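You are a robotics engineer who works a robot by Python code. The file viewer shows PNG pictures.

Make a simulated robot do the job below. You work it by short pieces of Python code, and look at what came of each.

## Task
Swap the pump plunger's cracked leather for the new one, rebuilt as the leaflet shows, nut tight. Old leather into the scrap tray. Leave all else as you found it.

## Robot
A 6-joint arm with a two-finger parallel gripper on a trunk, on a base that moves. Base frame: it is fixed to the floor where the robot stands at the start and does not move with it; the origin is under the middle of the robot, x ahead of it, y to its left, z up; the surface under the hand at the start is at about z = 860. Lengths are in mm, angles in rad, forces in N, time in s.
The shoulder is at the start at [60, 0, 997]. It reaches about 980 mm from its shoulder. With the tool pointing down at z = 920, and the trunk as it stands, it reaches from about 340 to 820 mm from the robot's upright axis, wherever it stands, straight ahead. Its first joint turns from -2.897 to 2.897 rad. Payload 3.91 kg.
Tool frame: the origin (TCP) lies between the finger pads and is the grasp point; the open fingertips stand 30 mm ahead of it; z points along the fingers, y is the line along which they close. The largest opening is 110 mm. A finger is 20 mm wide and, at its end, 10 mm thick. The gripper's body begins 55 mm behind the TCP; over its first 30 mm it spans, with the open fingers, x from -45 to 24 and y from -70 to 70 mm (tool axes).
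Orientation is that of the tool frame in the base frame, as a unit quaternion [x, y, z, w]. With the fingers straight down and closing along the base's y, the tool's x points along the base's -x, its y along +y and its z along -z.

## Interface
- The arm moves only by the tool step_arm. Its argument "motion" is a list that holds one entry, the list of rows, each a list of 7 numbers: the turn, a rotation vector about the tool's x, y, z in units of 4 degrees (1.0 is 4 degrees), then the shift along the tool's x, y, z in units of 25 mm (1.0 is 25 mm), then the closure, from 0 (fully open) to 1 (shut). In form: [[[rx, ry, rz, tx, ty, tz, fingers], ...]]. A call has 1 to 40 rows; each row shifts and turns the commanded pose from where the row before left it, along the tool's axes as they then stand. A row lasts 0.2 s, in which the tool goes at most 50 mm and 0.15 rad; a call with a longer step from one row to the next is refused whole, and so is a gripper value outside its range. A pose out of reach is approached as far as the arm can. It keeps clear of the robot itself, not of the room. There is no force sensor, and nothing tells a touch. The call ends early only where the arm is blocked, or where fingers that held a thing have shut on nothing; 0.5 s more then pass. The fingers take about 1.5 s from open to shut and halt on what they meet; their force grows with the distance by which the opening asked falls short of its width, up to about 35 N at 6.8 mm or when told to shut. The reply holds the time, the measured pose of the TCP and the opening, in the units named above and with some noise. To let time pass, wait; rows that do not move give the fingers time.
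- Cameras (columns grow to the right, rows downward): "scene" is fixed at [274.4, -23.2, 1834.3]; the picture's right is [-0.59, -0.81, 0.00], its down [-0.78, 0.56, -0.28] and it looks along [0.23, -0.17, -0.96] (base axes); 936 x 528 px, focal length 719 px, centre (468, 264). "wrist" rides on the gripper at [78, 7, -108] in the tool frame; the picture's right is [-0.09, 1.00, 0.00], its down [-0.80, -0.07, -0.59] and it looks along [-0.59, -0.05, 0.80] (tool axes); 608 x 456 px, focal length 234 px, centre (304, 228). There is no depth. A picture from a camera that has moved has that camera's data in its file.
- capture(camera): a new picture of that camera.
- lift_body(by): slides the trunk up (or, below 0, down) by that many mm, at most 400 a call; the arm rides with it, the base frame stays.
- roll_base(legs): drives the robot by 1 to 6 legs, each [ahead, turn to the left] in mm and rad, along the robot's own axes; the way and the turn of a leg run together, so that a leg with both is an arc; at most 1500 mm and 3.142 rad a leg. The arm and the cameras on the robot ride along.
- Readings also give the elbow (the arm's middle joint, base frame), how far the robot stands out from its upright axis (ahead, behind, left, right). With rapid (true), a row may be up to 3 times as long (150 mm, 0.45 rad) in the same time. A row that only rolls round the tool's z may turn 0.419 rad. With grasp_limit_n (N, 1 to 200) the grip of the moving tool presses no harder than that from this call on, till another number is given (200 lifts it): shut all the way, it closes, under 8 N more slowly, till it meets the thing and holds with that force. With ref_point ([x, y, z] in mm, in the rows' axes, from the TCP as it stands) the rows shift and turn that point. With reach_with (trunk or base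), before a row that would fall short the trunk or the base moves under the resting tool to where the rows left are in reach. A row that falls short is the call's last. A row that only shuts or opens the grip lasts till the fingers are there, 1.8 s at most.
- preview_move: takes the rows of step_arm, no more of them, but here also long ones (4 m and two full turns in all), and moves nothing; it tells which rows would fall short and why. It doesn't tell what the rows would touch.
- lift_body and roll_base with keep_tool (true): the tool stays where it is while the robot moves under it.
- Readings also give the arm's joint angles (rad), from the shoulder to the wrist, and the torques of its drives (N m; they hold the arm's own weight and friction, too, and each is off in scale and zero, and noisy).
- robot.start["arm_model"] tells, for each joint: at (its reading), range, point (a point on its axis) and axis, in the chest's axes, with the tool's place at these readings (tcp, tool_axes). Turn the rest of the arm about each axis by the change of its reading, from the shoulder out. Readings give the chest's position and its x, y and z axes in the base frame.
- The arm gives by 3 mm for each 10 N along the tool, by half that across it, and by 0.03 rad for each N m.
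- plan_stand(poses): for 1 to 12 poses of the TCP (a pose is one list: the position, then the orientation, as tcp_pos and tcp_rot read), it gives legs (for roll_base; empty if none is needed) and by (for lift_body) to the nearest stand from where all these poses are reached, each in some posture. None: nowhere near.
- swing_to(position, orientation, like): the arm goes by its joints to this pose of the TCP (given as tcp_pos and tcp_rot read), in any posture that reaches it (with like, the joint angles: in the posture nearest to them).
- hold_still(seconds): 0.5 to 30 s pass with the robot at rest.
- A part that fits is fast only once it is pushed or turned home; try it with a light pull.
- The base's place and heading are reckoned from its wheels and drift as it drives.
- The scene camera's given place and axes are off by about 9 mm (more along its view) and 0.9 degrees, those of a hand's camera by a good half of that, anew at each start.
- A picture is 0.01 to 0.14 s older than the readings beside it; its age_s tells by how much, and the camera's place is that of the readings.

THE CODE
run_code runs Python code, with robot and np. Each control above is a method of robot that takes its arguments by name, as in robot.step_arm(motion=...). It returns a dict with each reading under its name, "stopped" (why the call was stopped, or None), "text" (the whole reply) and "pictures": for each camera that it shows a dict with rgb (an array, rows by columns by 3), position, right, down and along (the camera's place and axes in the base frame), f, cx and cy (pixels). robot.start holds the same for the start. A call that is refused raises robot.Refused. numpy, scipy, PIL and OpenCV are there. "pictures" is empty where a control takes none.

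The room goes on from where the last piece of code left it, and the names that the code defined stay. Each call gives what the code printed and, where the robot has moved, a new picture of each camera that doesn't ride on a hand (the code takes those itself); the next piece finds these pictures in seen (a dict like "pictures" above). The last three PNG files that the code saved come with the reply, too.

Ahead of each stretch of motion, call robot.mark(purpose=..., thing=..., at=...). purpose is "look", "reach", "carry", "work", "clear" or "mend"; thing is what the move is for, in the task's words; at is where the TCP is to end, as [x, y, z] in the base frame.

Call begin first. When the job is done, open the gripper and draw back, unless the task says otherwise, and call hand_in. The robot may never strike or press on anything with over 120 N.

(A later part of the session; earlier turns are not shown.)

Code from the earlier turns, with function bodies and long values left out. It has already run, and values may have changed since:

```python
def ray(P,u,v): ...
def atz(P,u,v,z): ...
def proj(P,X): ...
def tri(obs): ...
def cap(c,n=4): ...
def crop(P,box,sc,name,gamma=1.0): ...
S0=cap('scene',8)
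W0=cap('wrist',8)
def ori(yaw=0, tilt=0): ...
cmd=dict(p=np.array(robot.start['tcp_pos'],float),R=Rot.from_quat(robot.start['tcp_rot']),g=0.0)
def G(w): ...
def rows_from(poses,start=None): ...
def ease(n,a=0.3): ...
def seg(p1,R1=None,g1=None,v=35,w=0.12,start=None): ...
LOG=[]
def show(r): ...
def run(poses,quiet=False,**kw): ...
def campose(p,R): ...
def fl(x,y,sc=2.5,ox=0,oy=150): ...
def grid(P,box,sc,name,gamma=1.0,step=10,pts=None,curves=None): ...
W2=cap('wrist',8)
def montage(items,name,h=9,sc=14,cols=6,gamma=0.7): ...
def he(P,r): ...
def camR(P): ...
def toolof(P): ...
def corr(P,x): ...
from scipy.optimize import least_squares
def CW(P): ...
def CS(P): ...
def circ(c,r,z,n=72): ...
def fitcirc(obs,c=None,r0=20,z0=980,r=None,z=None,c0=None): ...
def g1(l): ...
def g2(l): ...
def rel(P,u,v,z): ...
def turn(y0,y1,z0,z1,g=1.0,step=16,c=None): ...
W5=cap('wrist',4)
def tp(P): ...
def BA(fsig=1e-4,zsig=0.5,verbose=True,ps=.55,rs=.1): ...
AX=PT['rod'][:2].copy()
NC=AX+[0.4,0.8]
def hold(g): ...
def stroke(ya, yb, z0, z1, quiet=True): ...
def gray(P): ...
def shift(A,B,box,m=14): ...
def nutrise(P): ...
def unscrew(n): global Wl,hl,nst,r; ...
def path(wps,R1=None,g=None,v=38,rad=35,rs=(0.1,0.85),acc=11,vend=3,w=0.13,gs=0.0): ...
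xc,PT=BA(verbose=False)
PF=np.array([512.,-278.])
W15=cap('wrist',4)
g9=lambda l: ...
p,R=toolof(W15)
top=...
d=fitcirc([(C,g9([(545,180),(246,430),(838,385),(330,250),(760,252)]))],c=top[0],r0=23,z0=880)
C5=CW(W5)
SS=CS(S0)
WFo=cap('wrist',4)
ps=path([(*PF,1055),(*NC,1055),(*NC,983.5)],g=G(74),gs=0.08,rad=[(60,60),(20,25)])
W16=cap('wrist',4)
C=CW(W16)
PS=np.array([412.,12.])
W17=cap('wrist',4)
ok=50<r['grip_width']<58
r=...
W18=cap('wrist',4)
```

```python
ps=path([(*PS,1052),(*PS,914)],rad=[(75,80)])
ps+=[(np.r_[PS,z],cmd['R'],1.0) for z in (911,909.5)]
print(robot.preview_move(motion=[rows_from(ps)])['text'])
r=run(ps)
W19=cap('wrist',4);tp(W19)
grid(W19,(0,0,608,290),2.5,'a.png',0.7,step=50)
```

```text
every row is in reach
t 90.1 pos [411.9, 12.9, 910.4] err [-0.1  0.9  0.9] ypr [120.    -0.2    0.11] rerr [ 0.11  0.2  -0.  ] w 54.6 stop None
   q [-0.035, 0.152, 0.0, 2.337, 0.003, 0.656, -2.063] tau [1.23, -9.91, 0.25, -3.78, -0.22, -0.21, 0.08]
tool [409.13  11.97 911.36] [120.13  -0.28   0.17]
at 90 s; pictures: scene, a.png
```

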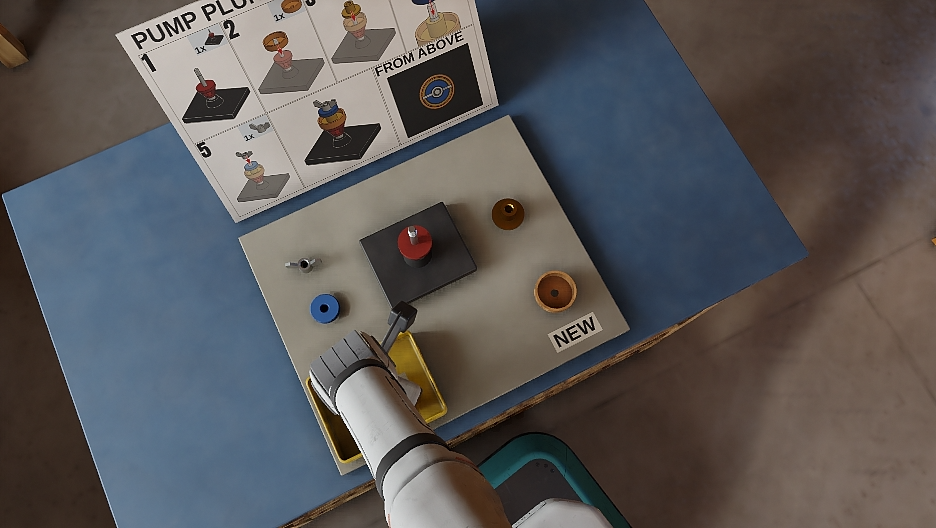

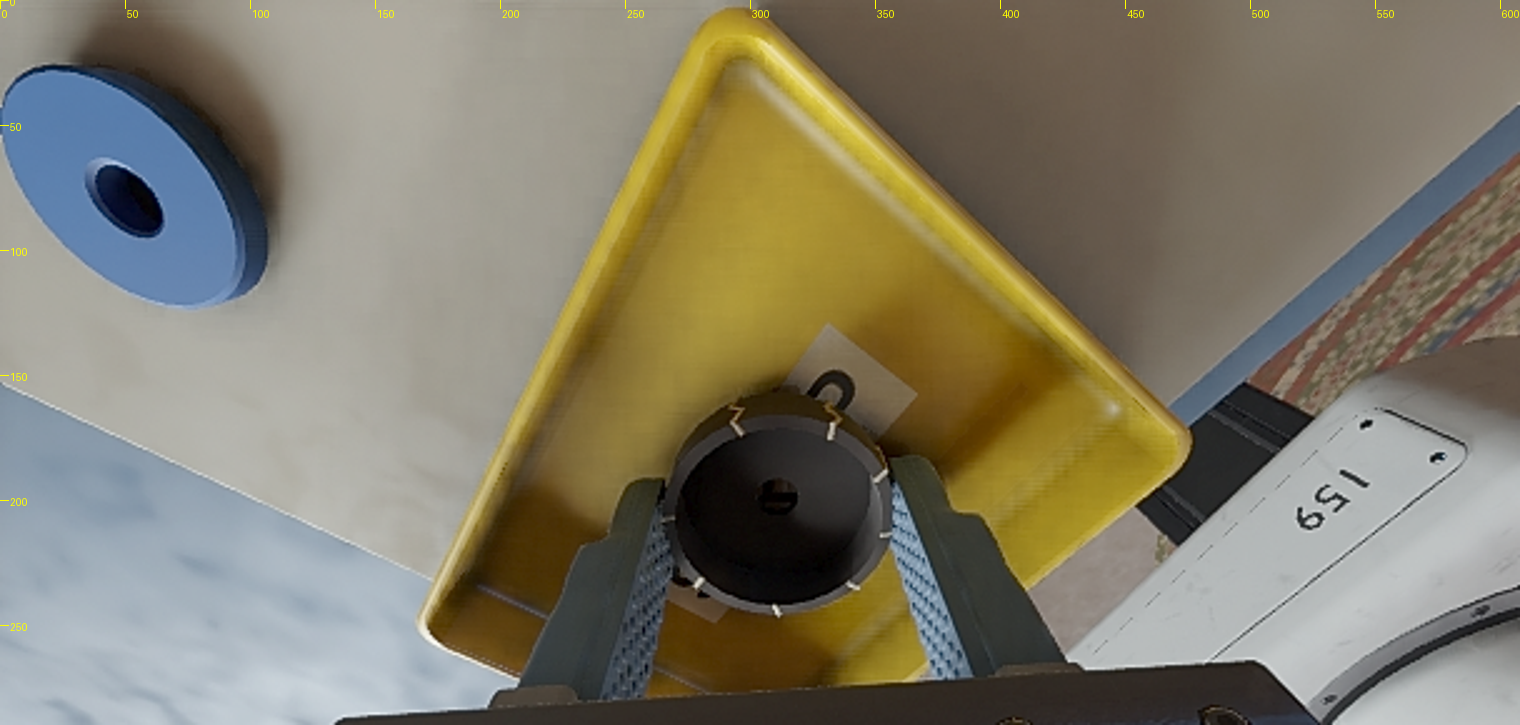

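```python
PC=np.array([382.6,-258.9])
robot.mark(purpose='clear',thing='cracked leather',at=[PS[0],PS[1],909.5])
r=run(hold(G(68)))
robot.mark(purpose='reach',thing='new leather',at=[PC[0],PC[1],907])
ps=path([(*PS,990),(*PC,990),(*PC,907)],g=G(72),gs=0.25,rad=[(45,60),(60,50)])
r=run(ps)
W20=cap('wrist',4);tp(W20);C=CW(W20)
grid(W20,(235,140,395,270),8,'b.png',0.8,curves=[proj(C,circ((382.2,-258.8),28,889.5))])
```

```text
t 90.9 pos [412.1, 13.6, 908.3] err [ 0.1  1.6 -1.2] ypr [120.    -0.24   0.27] rerr [ 0.07  0.36 -0.  ] w 68.7 stop None
   q [-0.035, 0.157, 0.0, 2.339, 0.003, 0.651, -2.063] tau [1.04, -13.3, 0.2, -5.66, -0.22, 0.02, 0.11]
t 94.1 pos [381.1, -258.5, 905.8] err [-1.5  0.4 -1.2] ypr [120.    -0.2    0.11] rerr [ 0.11  0.2  -0.  ] w 71.7 stop None
   q [0.675, 0.283, 0.0, 2.164, 0.0, 0.698, -2.772] tau [0.65, -16.64, 0.3, -5.7, -0.24, 0.04, 0.17]
tool [ 381.35 -258.31  905.36] [120.14  -0.33  -0.07]
at 94 s; pictures: scene, b.png
```

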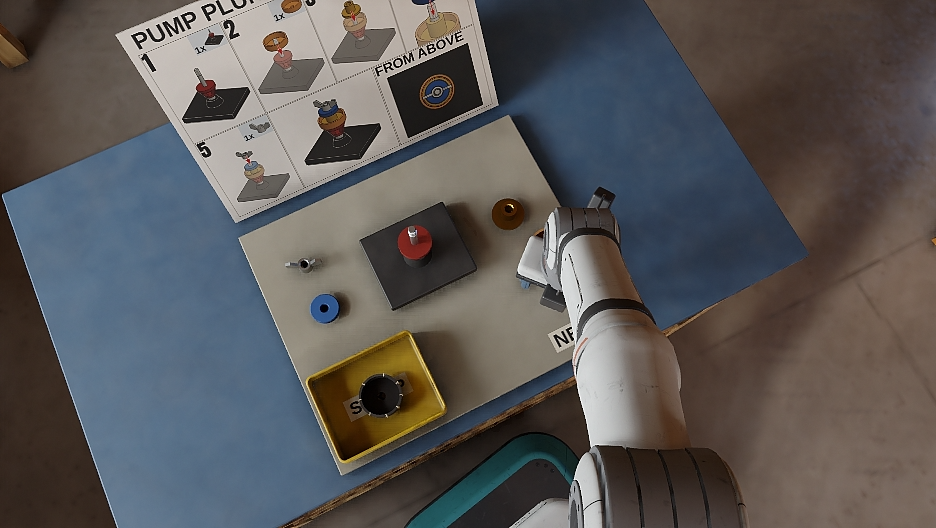

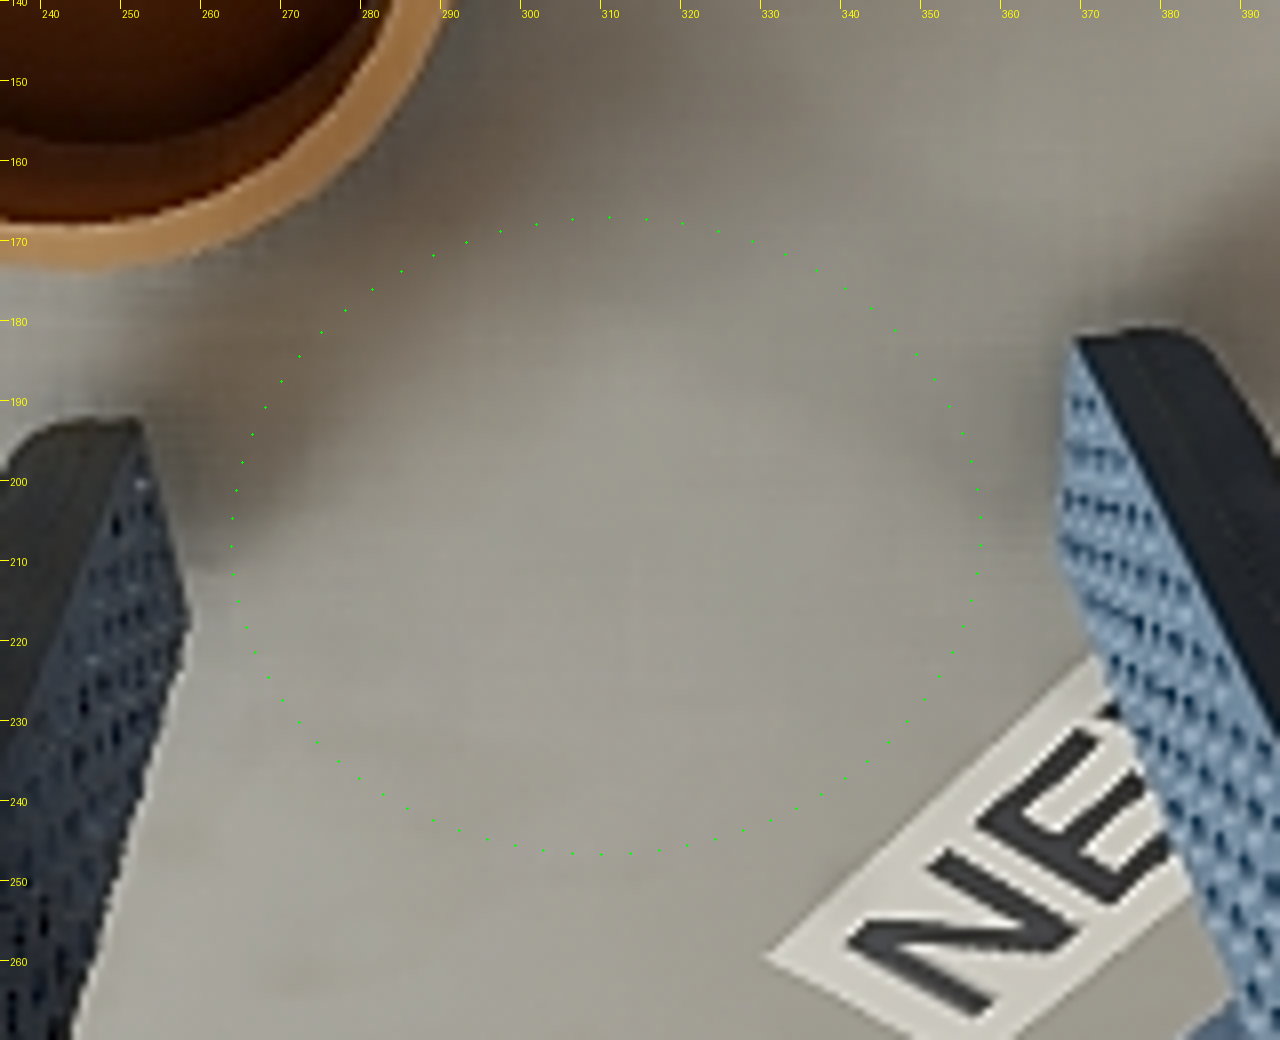

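```python
print(LOG[-1]['text'])
for p,R,g in ps: print(p,round(g,2))
grid(W20,(0,0,608,290),2.5,'a.png',0.7,step=50,pts=proj(C,[PT[k] for k in('b1','n1','n2','b2','p2')]))
grid(W20,(175,50,315,190),8,'b.png',0.7)
S1=cap('scene',4);grid(S1,(470,170,650,360),6,'c.png',0.8)
```

```text
t: 94.1
tcp_pos: [381.1, -258.5, 905.8]
tcp_rot: [0.866, -0.5, -0.002, 0.0]
grip_width: 71.7
joint angles: [0.675, 0.283, 0.0, 2.164, 0.0, 0.698, -2.772]
joint torques: [0.65, -16.64, 0.3, -5.7, -0.24, 0.04, 0.17]
elbow: [175.1, -92.7, 1367.0]
joints allow a turn about the tool's z of: [5.76, -0.175]
trunk travel left (down, up): [-422.0, 188.0]
robot x, y, heading: [-0.3, 2.5, 0.002]
stands out: [444.0, 260.0, 263.0, 356.0]
chest position: [-0.1, 0.2, 996.0]
chest axes: [[1.0, 0.0001, -0.0002], [-0.0001, 1.0, 0.0001], [0.0002, -0.0001, 1.0]]
[412.   12.  917.7] 0.38
[412.   12.  935.9] 0.38
[411.63   8.62 963.67] 0.38
[408.79 -17.57 986.02] 0.38
[404.92 -53.22 990.  ] 0.35
[401.01 -89.25 990.  ] 0.35
[ 397.1  -125.27  990.  ] 0.35
[ 393.19 -161.3   990.  ] 0.35
[ 389.28 -197.33  990.  ] 0.35
[ 385.45 -232.64  984.26] 0.35
[ 382.9  -256.12  959.25] 0.35
[ 382.6  -258.9   932.01] 0.35
[ 382.6  -258.9   914.51] 0.35
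[ 382.6 -258.9  907. ] 0.35
at 94 s; pictures: a.png, b.png, c.png
```

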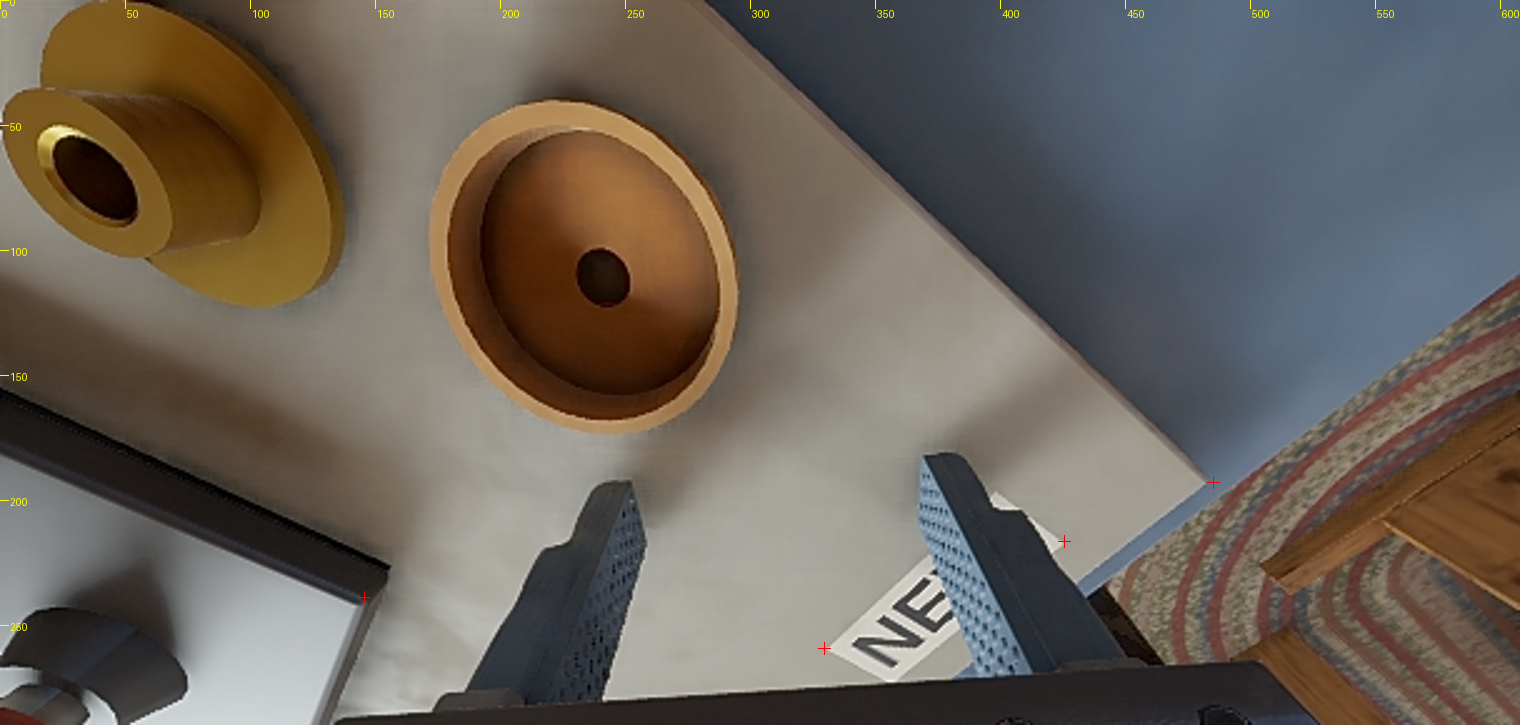

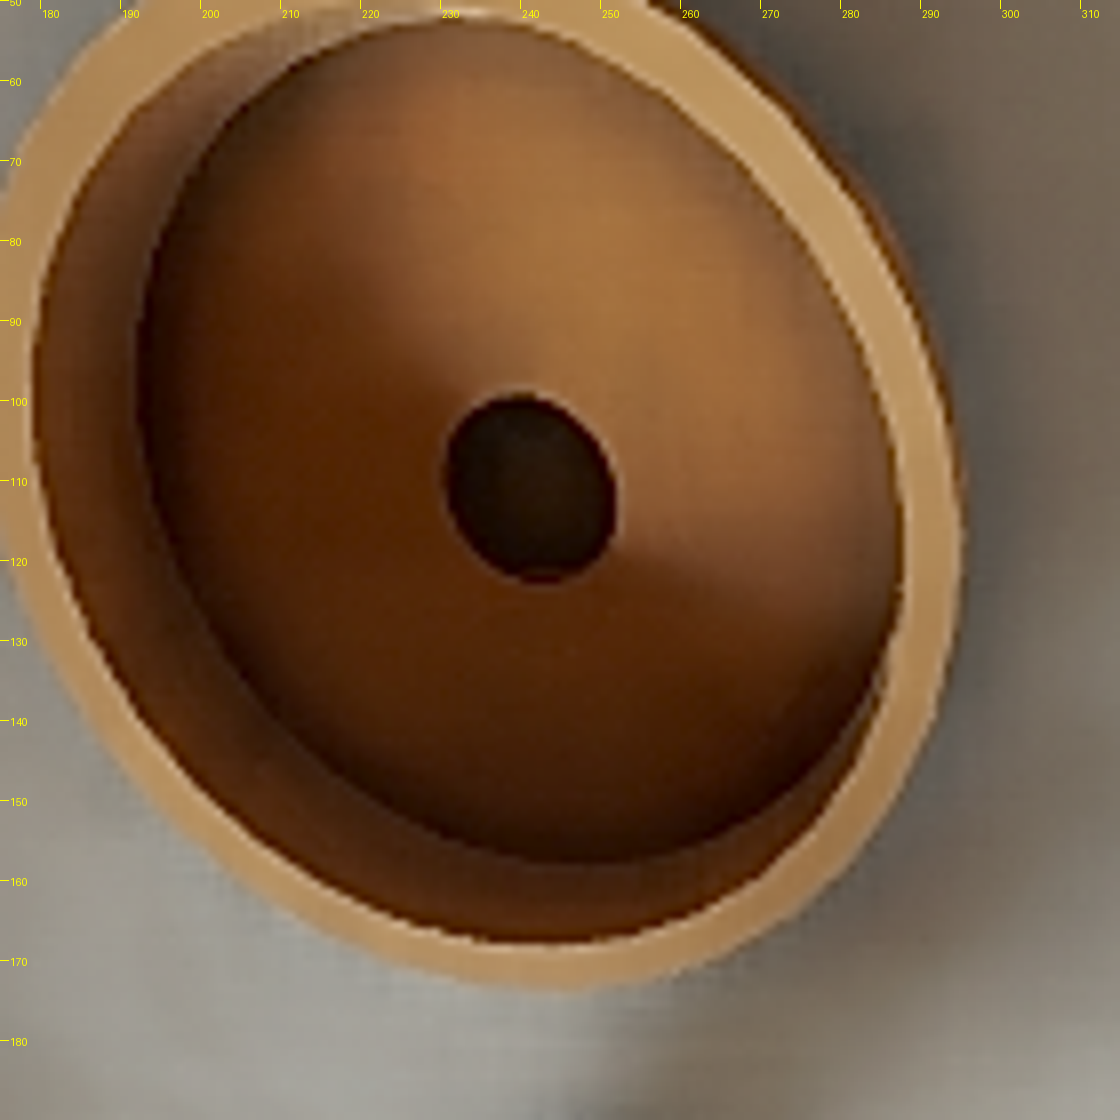

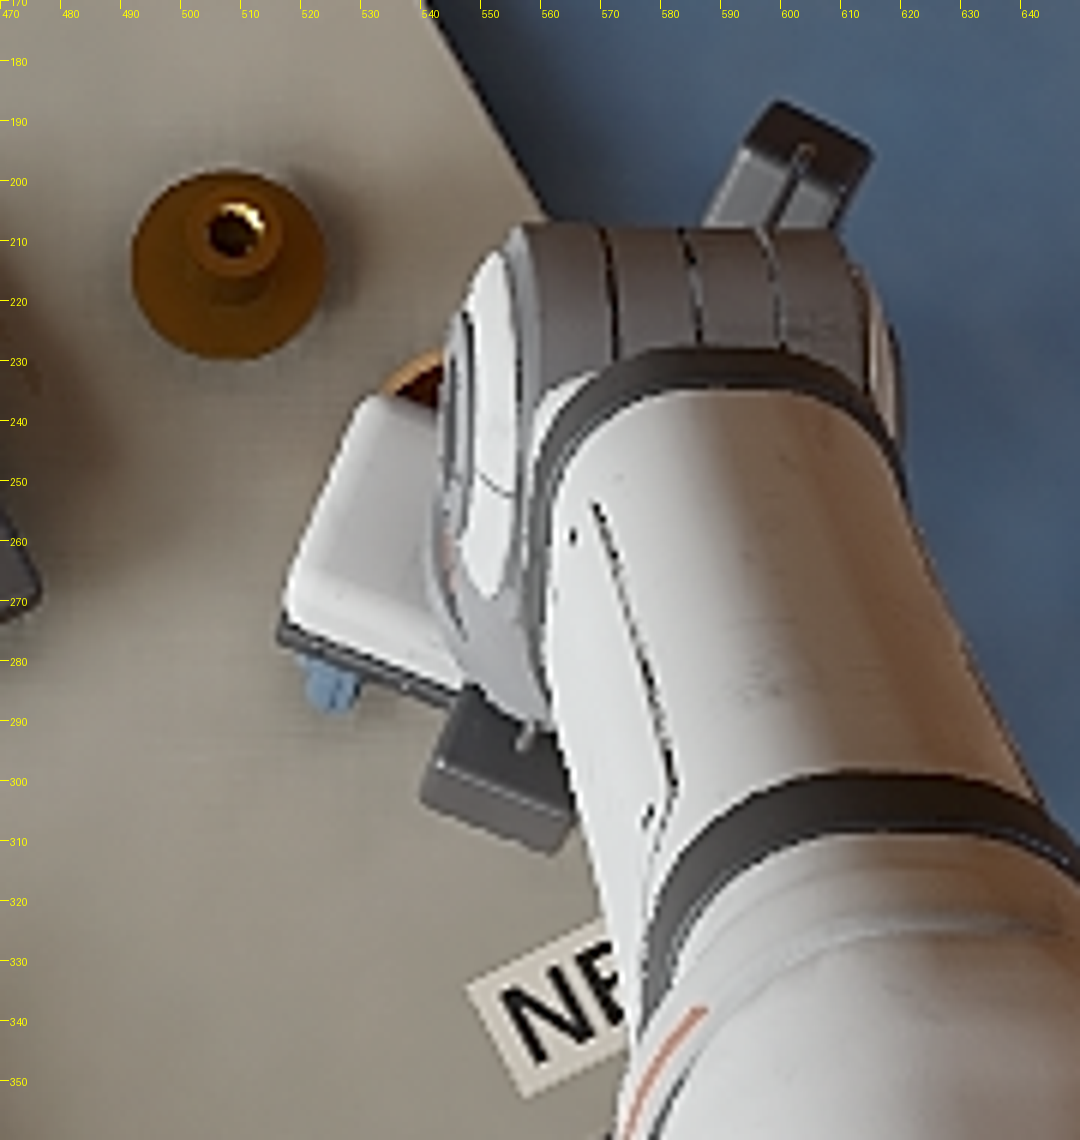

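```python
def edgefit(P,c,r,z,sign=0,span=2.5,ang=None,fixr=False,it=3,C=None,ch=None):
    # fit a level circle to the strongest colour edge near it
    from scipy.ndimage import map_coordinates
    C=CW(P) if C is None else C;a=P['rgb'].astype(float);c=np.array(c,float)
    th=np.radians(np.arange(0,360,5.)) if ang is None else np.radians(ang)
    for k in range(it):
        pts=[];wt=[]
        for t in th:
            rr=r+np.linspace(-span,span,41);X=np.c_[c[0]+rr*np.cos(t),c[1]+rr*np.sin(t),np.full(41,z)];uv=proj(C,X)
            pr=np.stack([map_coordinates(a[...,j],[uv[:,1]-.5,uv[:,0]-.5],order=1) for j in range(3)],1)
            from scipy.ndimage import gaussian_filter1d as gf
            d=gf(pr,0.35/(span/20),axis=0,order=1,mode='nearest');m=np.linalg.norm(d,axis=1) if sign==0 else sign*d.sum(1)
            i=np.argmax(m);pts.append(X[i,:2]);wt.append(m[i])
        pts=np.array(pts)
        s=least_squares(lambda x:np.linalg.norm(pts-x[:2],axis=1)-(r if fixr else x[2]),np.r_[c,r],loss='cauchy',f_scale=0.25)
        c=s.x[:2];r=r if fixr else s.x[2];span=max(1.0,span*0.6)
    return c,float(r),float(np.median(np.abs(s.fun)))
h=atz(C,241.2,111,876.8);print(h)
print('hole',edgefit(W20,h[:2],5.5,876.8,1))
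print('rim',edgefit(W20,h[:2],24,889,1),edgefit(W20,h[:2],28,889,0,span=1.5))
f=atz(C,36,70,898);print(f,edgefit(W20,f[:2],23,877,0,ang=np.arange(120,330,5)))
print('follower before',edgefit(WFo,PF,10.8,898,0,span=1.5))
for yaw in (120,126,60,45):
    R=ori(yaw);print(yaw,min(np.linalg.norm(h[:2]+R.apply([x,y,0])[:2]-f[:2]) for x in(-10,0,10) for y in(-45,45))-23)
```

```text
[ 437.18 -291.68  876.8 ]
hole (array([ 437.05, -291.49]), 5.458581263346198, 0.04718045000074378)
rim (array([ 437.32, -291.03]), 25.13377957583363, 0.0481055568765818) (array([ 437.3 , -291.04]), 28.32227103543745, 0.046781086096274294)
[ 511.52 -277.72  898.  ] (array([ 511.41, -277.09]), 23.462208477902927, 0.06582822990744575)
follower before (array([ 511.94, -278.09]), 9.108790937775296, 0.3798886696442656)
120 7.364241238361956
126 9.352062466355143
60 18.168379036621204
45 29.4853716243583
at 94 s; pictures: none, as the robot has not moved
```

```python
PC=np.array([437.9,-291.8])
robot.mark(purpose='mend',thing='new leather',at=[PC[0],PC[1],906.5])
ps=path([(*cmd['p'][:2],942),(*PC,942),(*PC,928)],g=G(68),rad=[(12,15),(15,8)],v=18,acc=7)
r=run(ps)
W21=cap('wrist',4);tp(W21);C=CW(W21)
e=edgefit(W21,PC,5.5,876.8,1);p,R=toolof(W21);print(e,'rel',e[0]-p[:2])
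grid(W21,(195,110,395,270),6,'b.png',0.8,curves=[proj(C,circ(e[0],28,890.5))])
```

```text
t 96.1 pos [437.6, -292.5, 926.3] err [-0.3 -0.7 -1.7] ypr [120.    -0.2    0.11] rerr [ 0.11  0.2  -0.  ] w 67.5 stop None
   q [0.658, 0.374, 0.0, 1.944, 0.0, 0.829, -2.754] tau [1.49, -19.49, 0.25, -6.45, -0.16, -0.06, 0.08]
tool [ 436.58 -292.18  927.07] [120.24  -0.28   0.05]
(array([ 437.21, -291.91]), 5.4638695966784585, 0.0578906028577717) rel [0.64 0.27]
at 96 s; pictures: scene, b.png
```

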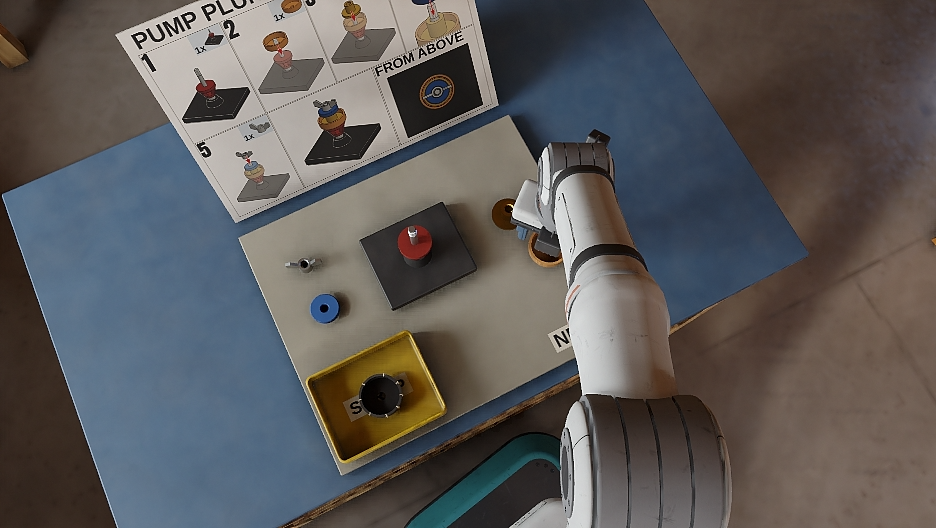

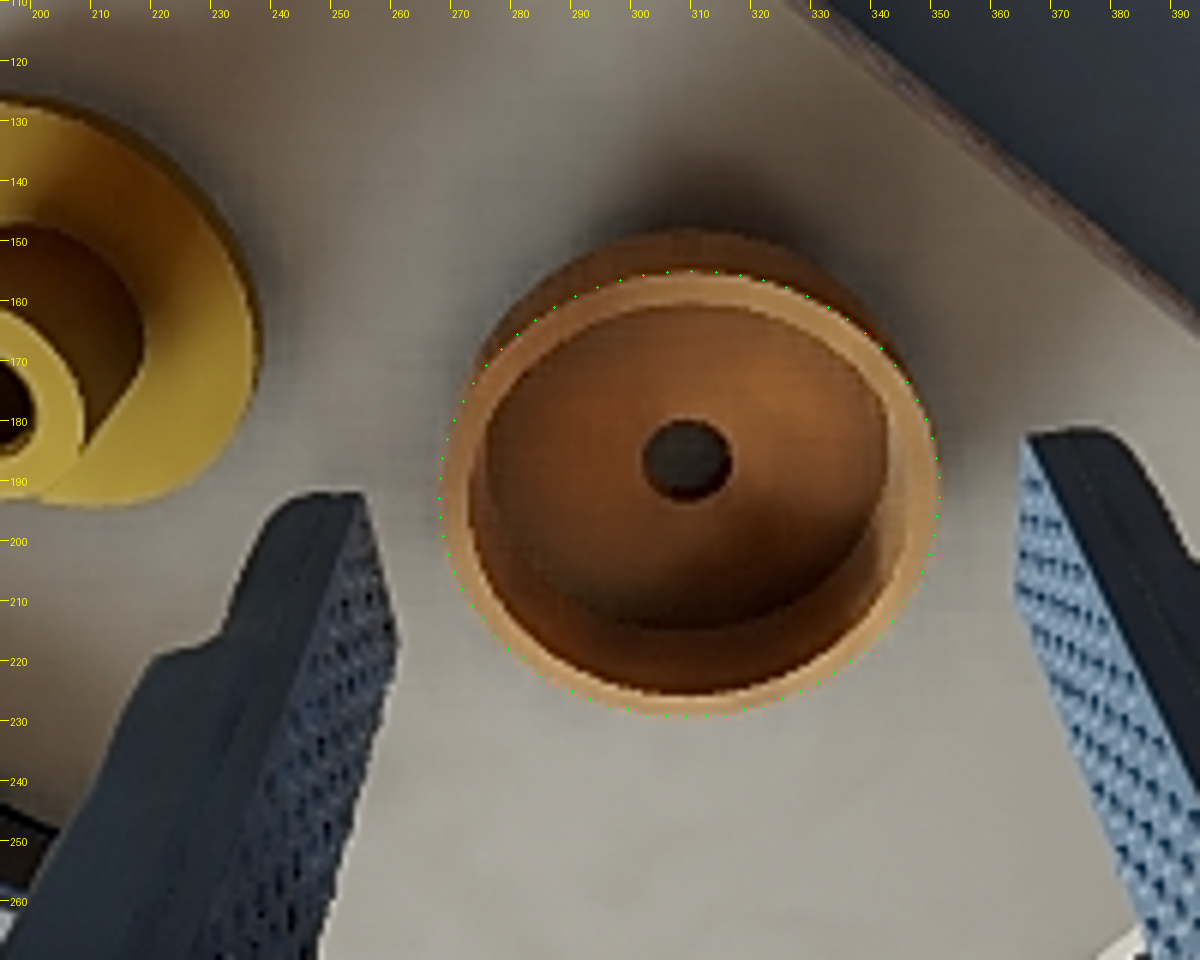

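```python
robot.mark(purpose='reach',thing='new leather',at=[PC[0],PC[1],906.5])
ps=path([(*(PC+[0.3,0.2]),906.5)],acc=6);ps+=[(ps[-1][0],ps[-1][1],ps[-1][2]),(ps[-1][0],ps[-1][1],1.0)]
r=run(ps,grasp_limit_n=24)
W22=cap('wrist',4);tp(W22)
robot.mark(purpose='carry',thing='new leather',at=[AX[0],AX[1],981.5])
NC2=AX+[0.8,-0.3]
if 50<r['grip_width']<58:
    r=run(path([(*PC,1066),(*NC2,1066),(*NC2,1038)],rad=[(70,60),(25,14)],v=30,acc=6))
W23=cap('wrist',6);tp(W23)
grid(W22,(235,140,395,270),5,'a.png',0.8)
grid(W23,(235,120,395,260),8,'b.png',0.7,curves=[proj(CW(W23),circ(AX,4,999,24))])
```

```text
t 98.0 pos [439.0, -291.4, 905.2] err [ 0.8  0.2 -1.3] ypr [120.    -0.2    0.11] rerr [ 0.11  0.2  -0.  ] w 55.0 stop None
   q [0.654, 0.407, 0.0, 1.96, -0.002, 0.778, -2.751] tau [0.78, -18.65, 0.29, -6.71, -0.21, 0.05, 0.15]
tool [ 437.18 -290.87  906.48] [120.16  -0.29   0.11]
t 101.7 pos [536.9, -140.7, 1037.0] err [-0.78 -0.24 -1.  ] ypr [120.    -0.2    0.11] rerr [ 0.11  0.2  -0.  ] w 55.0 stop None
   q [0.286, 0.284, 0.0, 1.74, 0.002, 1.122, -2.384] tau [0.73, -17.6, 0.27, -8.25, -0.25, 0.12, 0.14]
tool [ 535.44 -140.84 1037.12] [120.12  -0.23   0.01]
at 102 s; pictures: scene, a.png, b.png
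```

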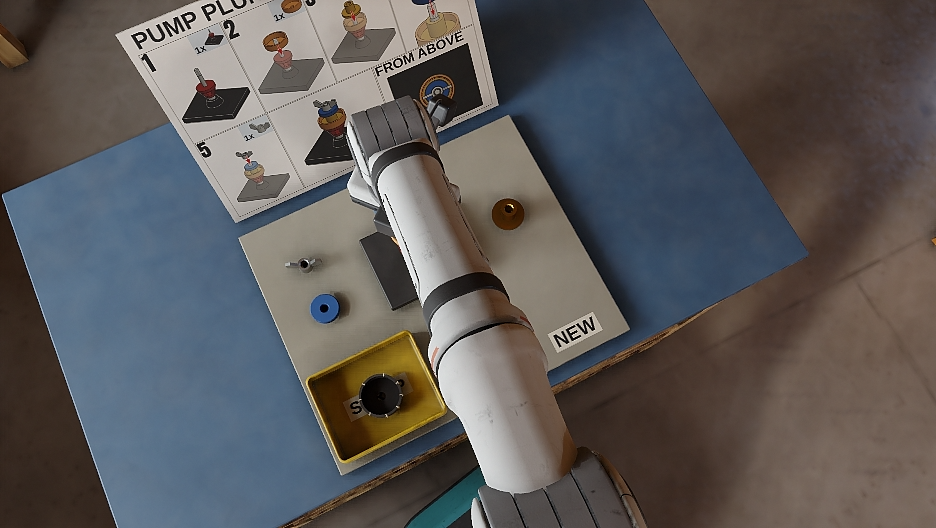

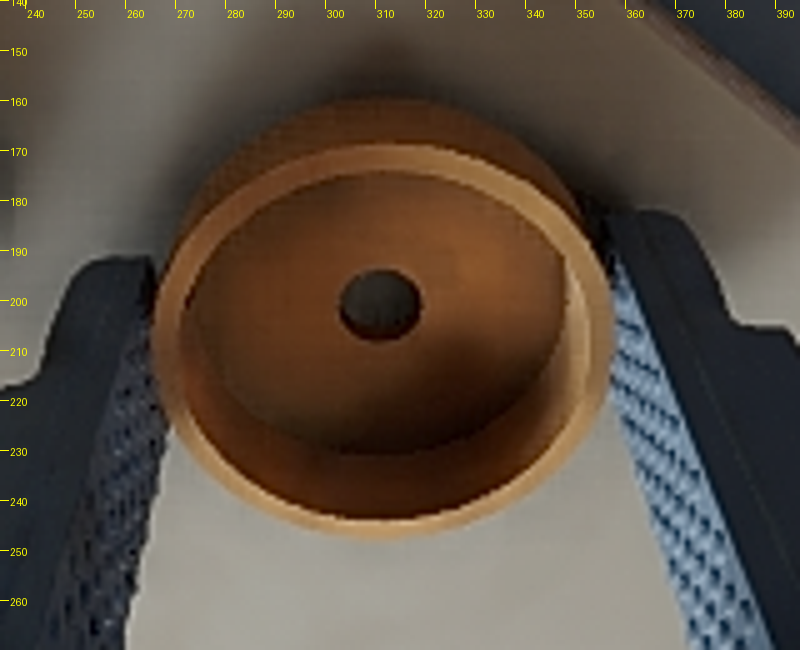

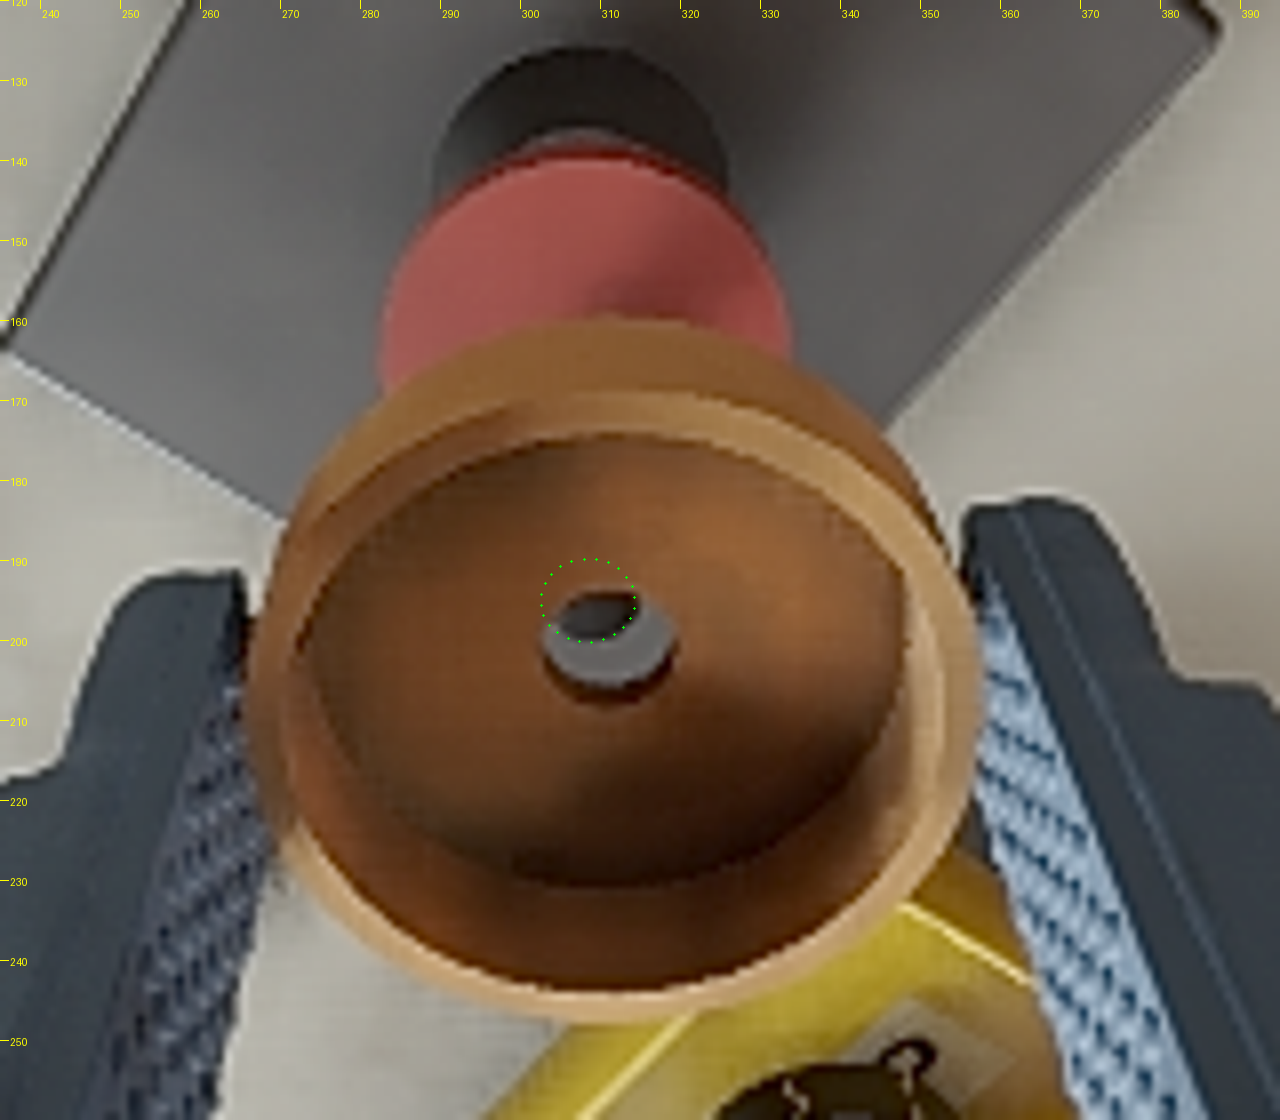

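```python
p,R=toolof(W23);C=CW(W23)
hz=p[2]-29.5
h0=atz(C,311,201,hz);e=edgefit(W23,h0[:2],5.5,hz,0,span=1.2);print(h0,e)
print('rim',edgefit(W23,h0[:2],28,hz+14,0,span=1.2))
print('rod',edgefit(W23,AX,4,999,1,span=1.0,ang=np.arange(45,200,5),fixr=True))
for z in (948,949,950):print('seat',z,edgefit(W23,AX,22,z,0,span=1.5,ang=np.r_[210:270:3,330:385:3]))
print(atz(C,309.2,200,999)-AX.tolist().__add__([0]))
```

```text
[ 535.66 -141.17 1007.62] (array([ 535.51, -141.  ]), 5.439223986395804, 0.10040530466798137)
rim (array([ 535.37, -141.03]), 27.92663576466258, 0.09441100560694338)
rod (array([ 536.48, -140.48]), 4.0, 0.051348690870267166)
seat 948 (array([ 536.76, -140.33]), 22.05928287613584, 0.09501759910142127)
seat 949 (array([ 536.93, -140.67]), 21.95575316334292, 0.09393078083704864)
seat 950 (array([ 537.12, -141.04]), 21.836575704855324, 0.09393078055023807)
[ -2.05   3.2  999.  ]
at 102 s; pictures: none, as the robot has not moved
```

```python
NC2=NC2+[1.1,0.6]
r=run([(np.r_[NC2,z],cmd['R'],1.0) for z in (1036.5,1034.5,1032,1029.5,1027,1024)])
W24=cap('wrist',4);tp(W24);print(shift(W23,W24,(275,225,345,250)))
grid(W24,(235,120,395,260),8,'b.png',0.7,curves=[proj(CW(W24),circ(AX,4,999,24))])
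```

```text
t 103.2 pos [538.5, -139.3, 1022.9] err [-0.28  0.56 -1.1 ] ypr [120.    -0.2    0.11] rerr [ 0.11  0.2  -0.  ] w 55.0 stop None
   q [0.284, 0.3, 0.0, 1.756, 0.002, 1.089, -2.381] tau [1.0, -18.0, 0.22, -8.04, -0.21, 0.14, 0.13]
tool [ 537.92 -138.85 1024.39] [120.17  -0.28  -0.04]
[-0.02  0.03  0.99]
at 103 s; pictures: scene, b.png
```

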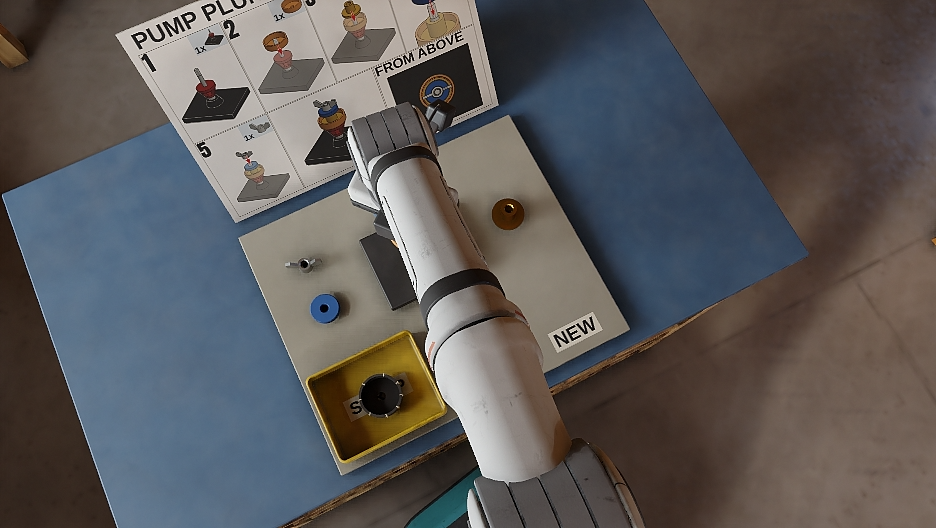

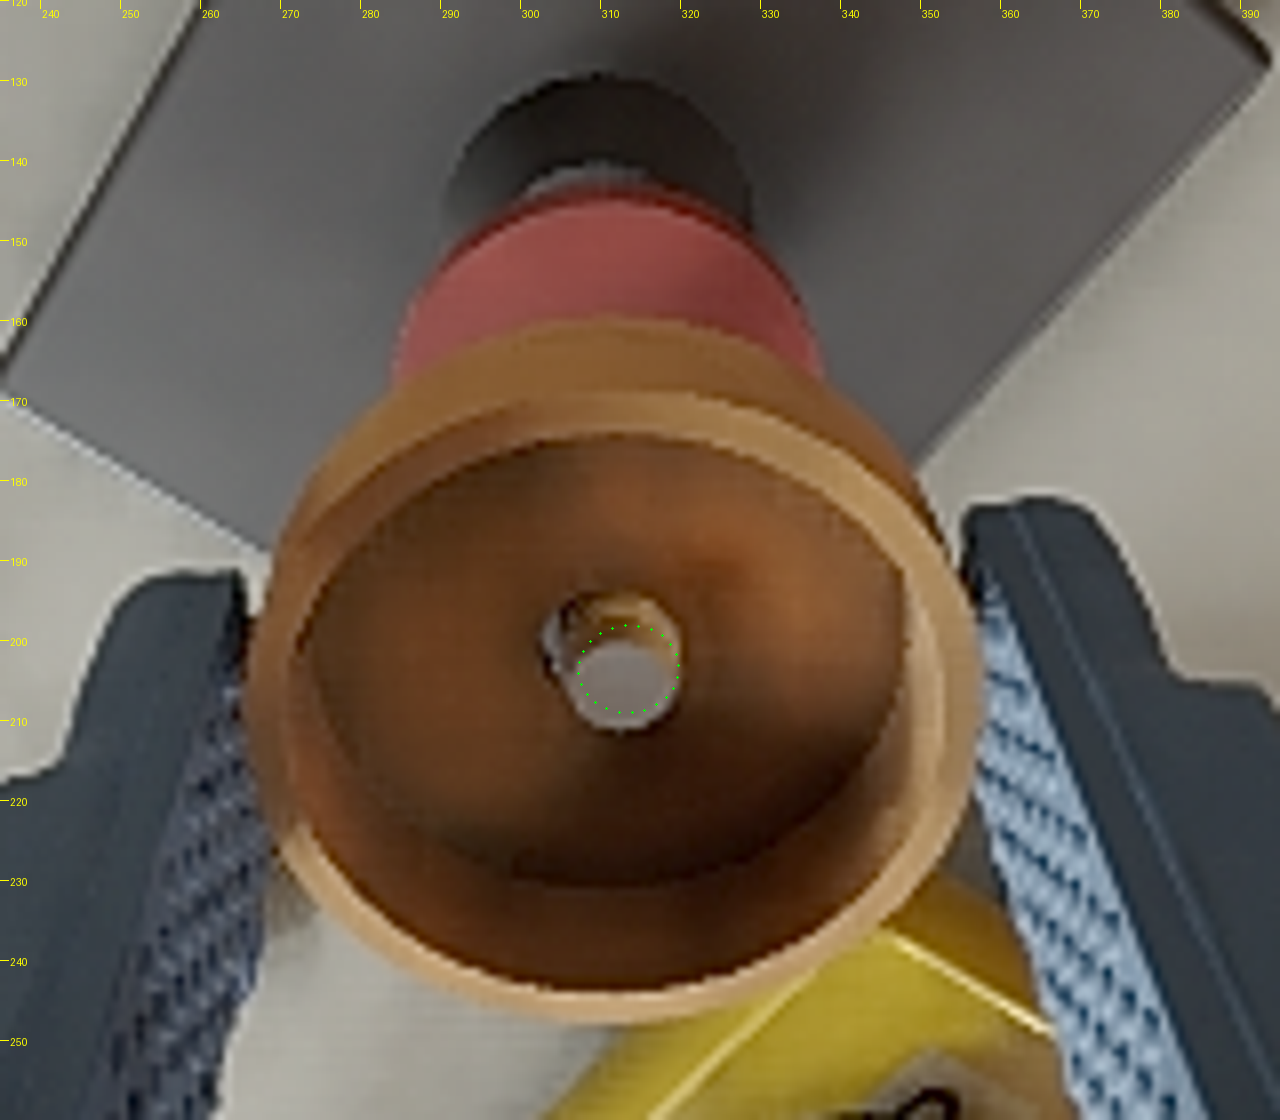

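```python
NC2=NC2-[0.6,0.4]
r=run(path([(*NC2,979.6)],v=10,acc=3,vend=1.5))
W25=cap('wrist',4);tp(W25);print(shift(W23,W25,(275,225,300,250)))
grid(W25,(235,140,395,270),8,'b.png',0.7,curves=[proj(CW(W25),circ(AX,4,999,24)),proj(CW(W25),circ(AX,28,965.5))])
```

```text
t 104.8 pos [539.2, -140.2, 979.9] err [1.02 0.06 0.3 ] ypr [120.    -0.2    0.11] rerr [ 0.11  0.2  -0.  ] w 55.0 stop None
   q [0.284, 0.346, 0.0, 1.815, 0.0, 0.984, -2.381] tau [0.35, -15.34, 0.24, -5.74, -0.24, 0.05, 0.16]
tool [ 538.16 -141.16  981.66] [120.14  -0.27   0.09]
[0.3  0.22 0.99]
at 105 s; pictures: scene, b.png
```

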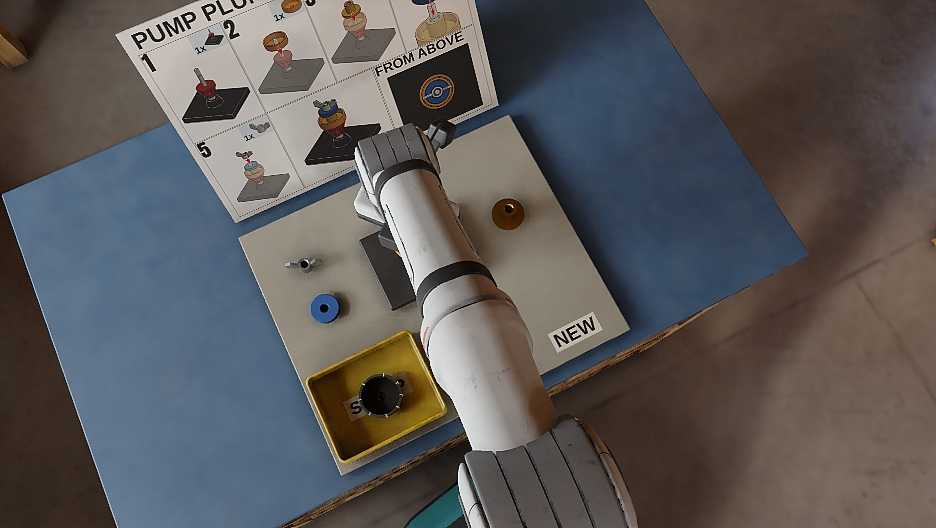

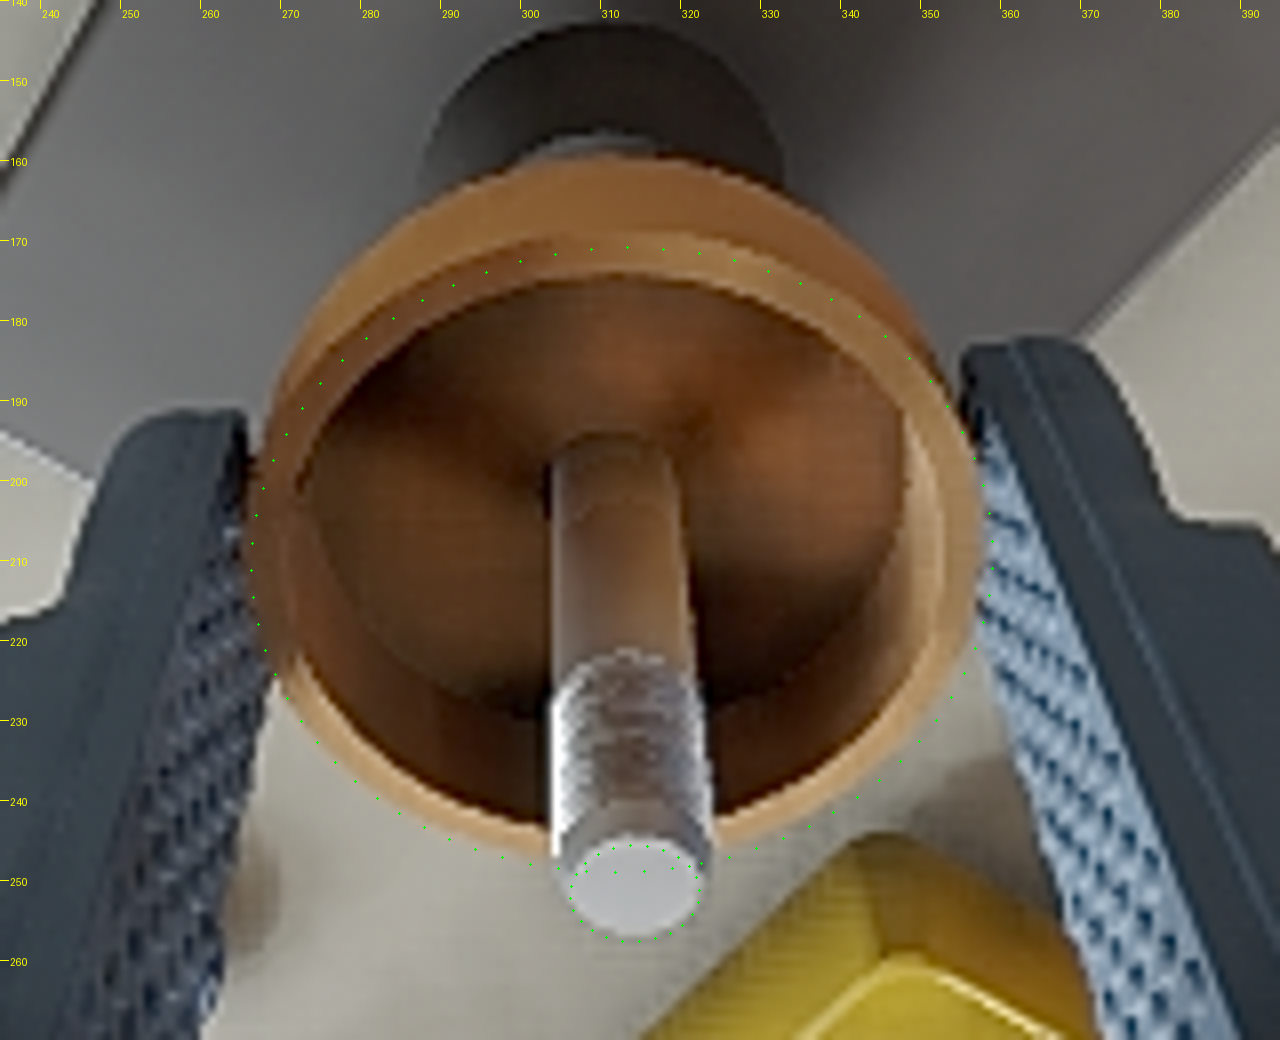

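```python
robot.mark(purpose='clear',thing='new leather',at=[AX[0],AX[1],980])
r=run(hold(G(70)));W26=cap('wrist',4)
PF2=PF+[0,0.4]
robot.mark(purpose='reach',thing='brass follower',at=[PF2[0],PF2[1],920])
r=run(path([(*NC2,1062),(*PF2,1055),(*PF2,920)],g=G(44),gs=0.25,rad=[(20,25),(60,60)],v=30,acc=6))
W27=cap('wrist',4);tp(W27);C=CW(W27);p,R=toolof(W27)
e=edgefit(W27,PF,23,877,0,span=2.5);print(e,'rel',e[0]-p[:2])
grid(W26,(235,140,395,270),5,'a.png',0.7)
grid(W27,(235,140,395,270),7,'b.png',0.7,curves=[proj(C,circ(p[:2],11,898.3))])
```

```text
t 105.6 pos [539.2, -140.2, 978.9] err [ 1.02  0.06 -0.7 ] ypr [120.    -0.24   0.27] rerr [ 0.07  0.36 -0.  ] w 70.1 stop None
   q [0.284, 0.349, 0.0, 1.817, 0.0, 0.981, -2.381] tau [1.13, -19.58, 0.24, -7.17, -0.21, -0.06, 0.11]
t 109.1 pos [512.3, -277.7, 918.7] err [ 0.3 -0.1 -1.3] ypr [120.15  -0.13   0.47] rerr [-0.13  0.47  0.16] w 44.2 stop None
   q [0.548, 0.494, 0.0, 1.77, -0.005, 0.883, -2.642] tau [1.16, -21.21, 0.16, -7.2, -0.21, 0.12, 0.09]
tool [ 511.6  -278.23  918.53] [120.22  -0.19   0.29]
(array([ 511.07, -279.06]), 23.72555789749125, 0.23762107278729871) rel [-0.52 -0.83]
at 109 s; pictures: scene, a.png, b.png
```

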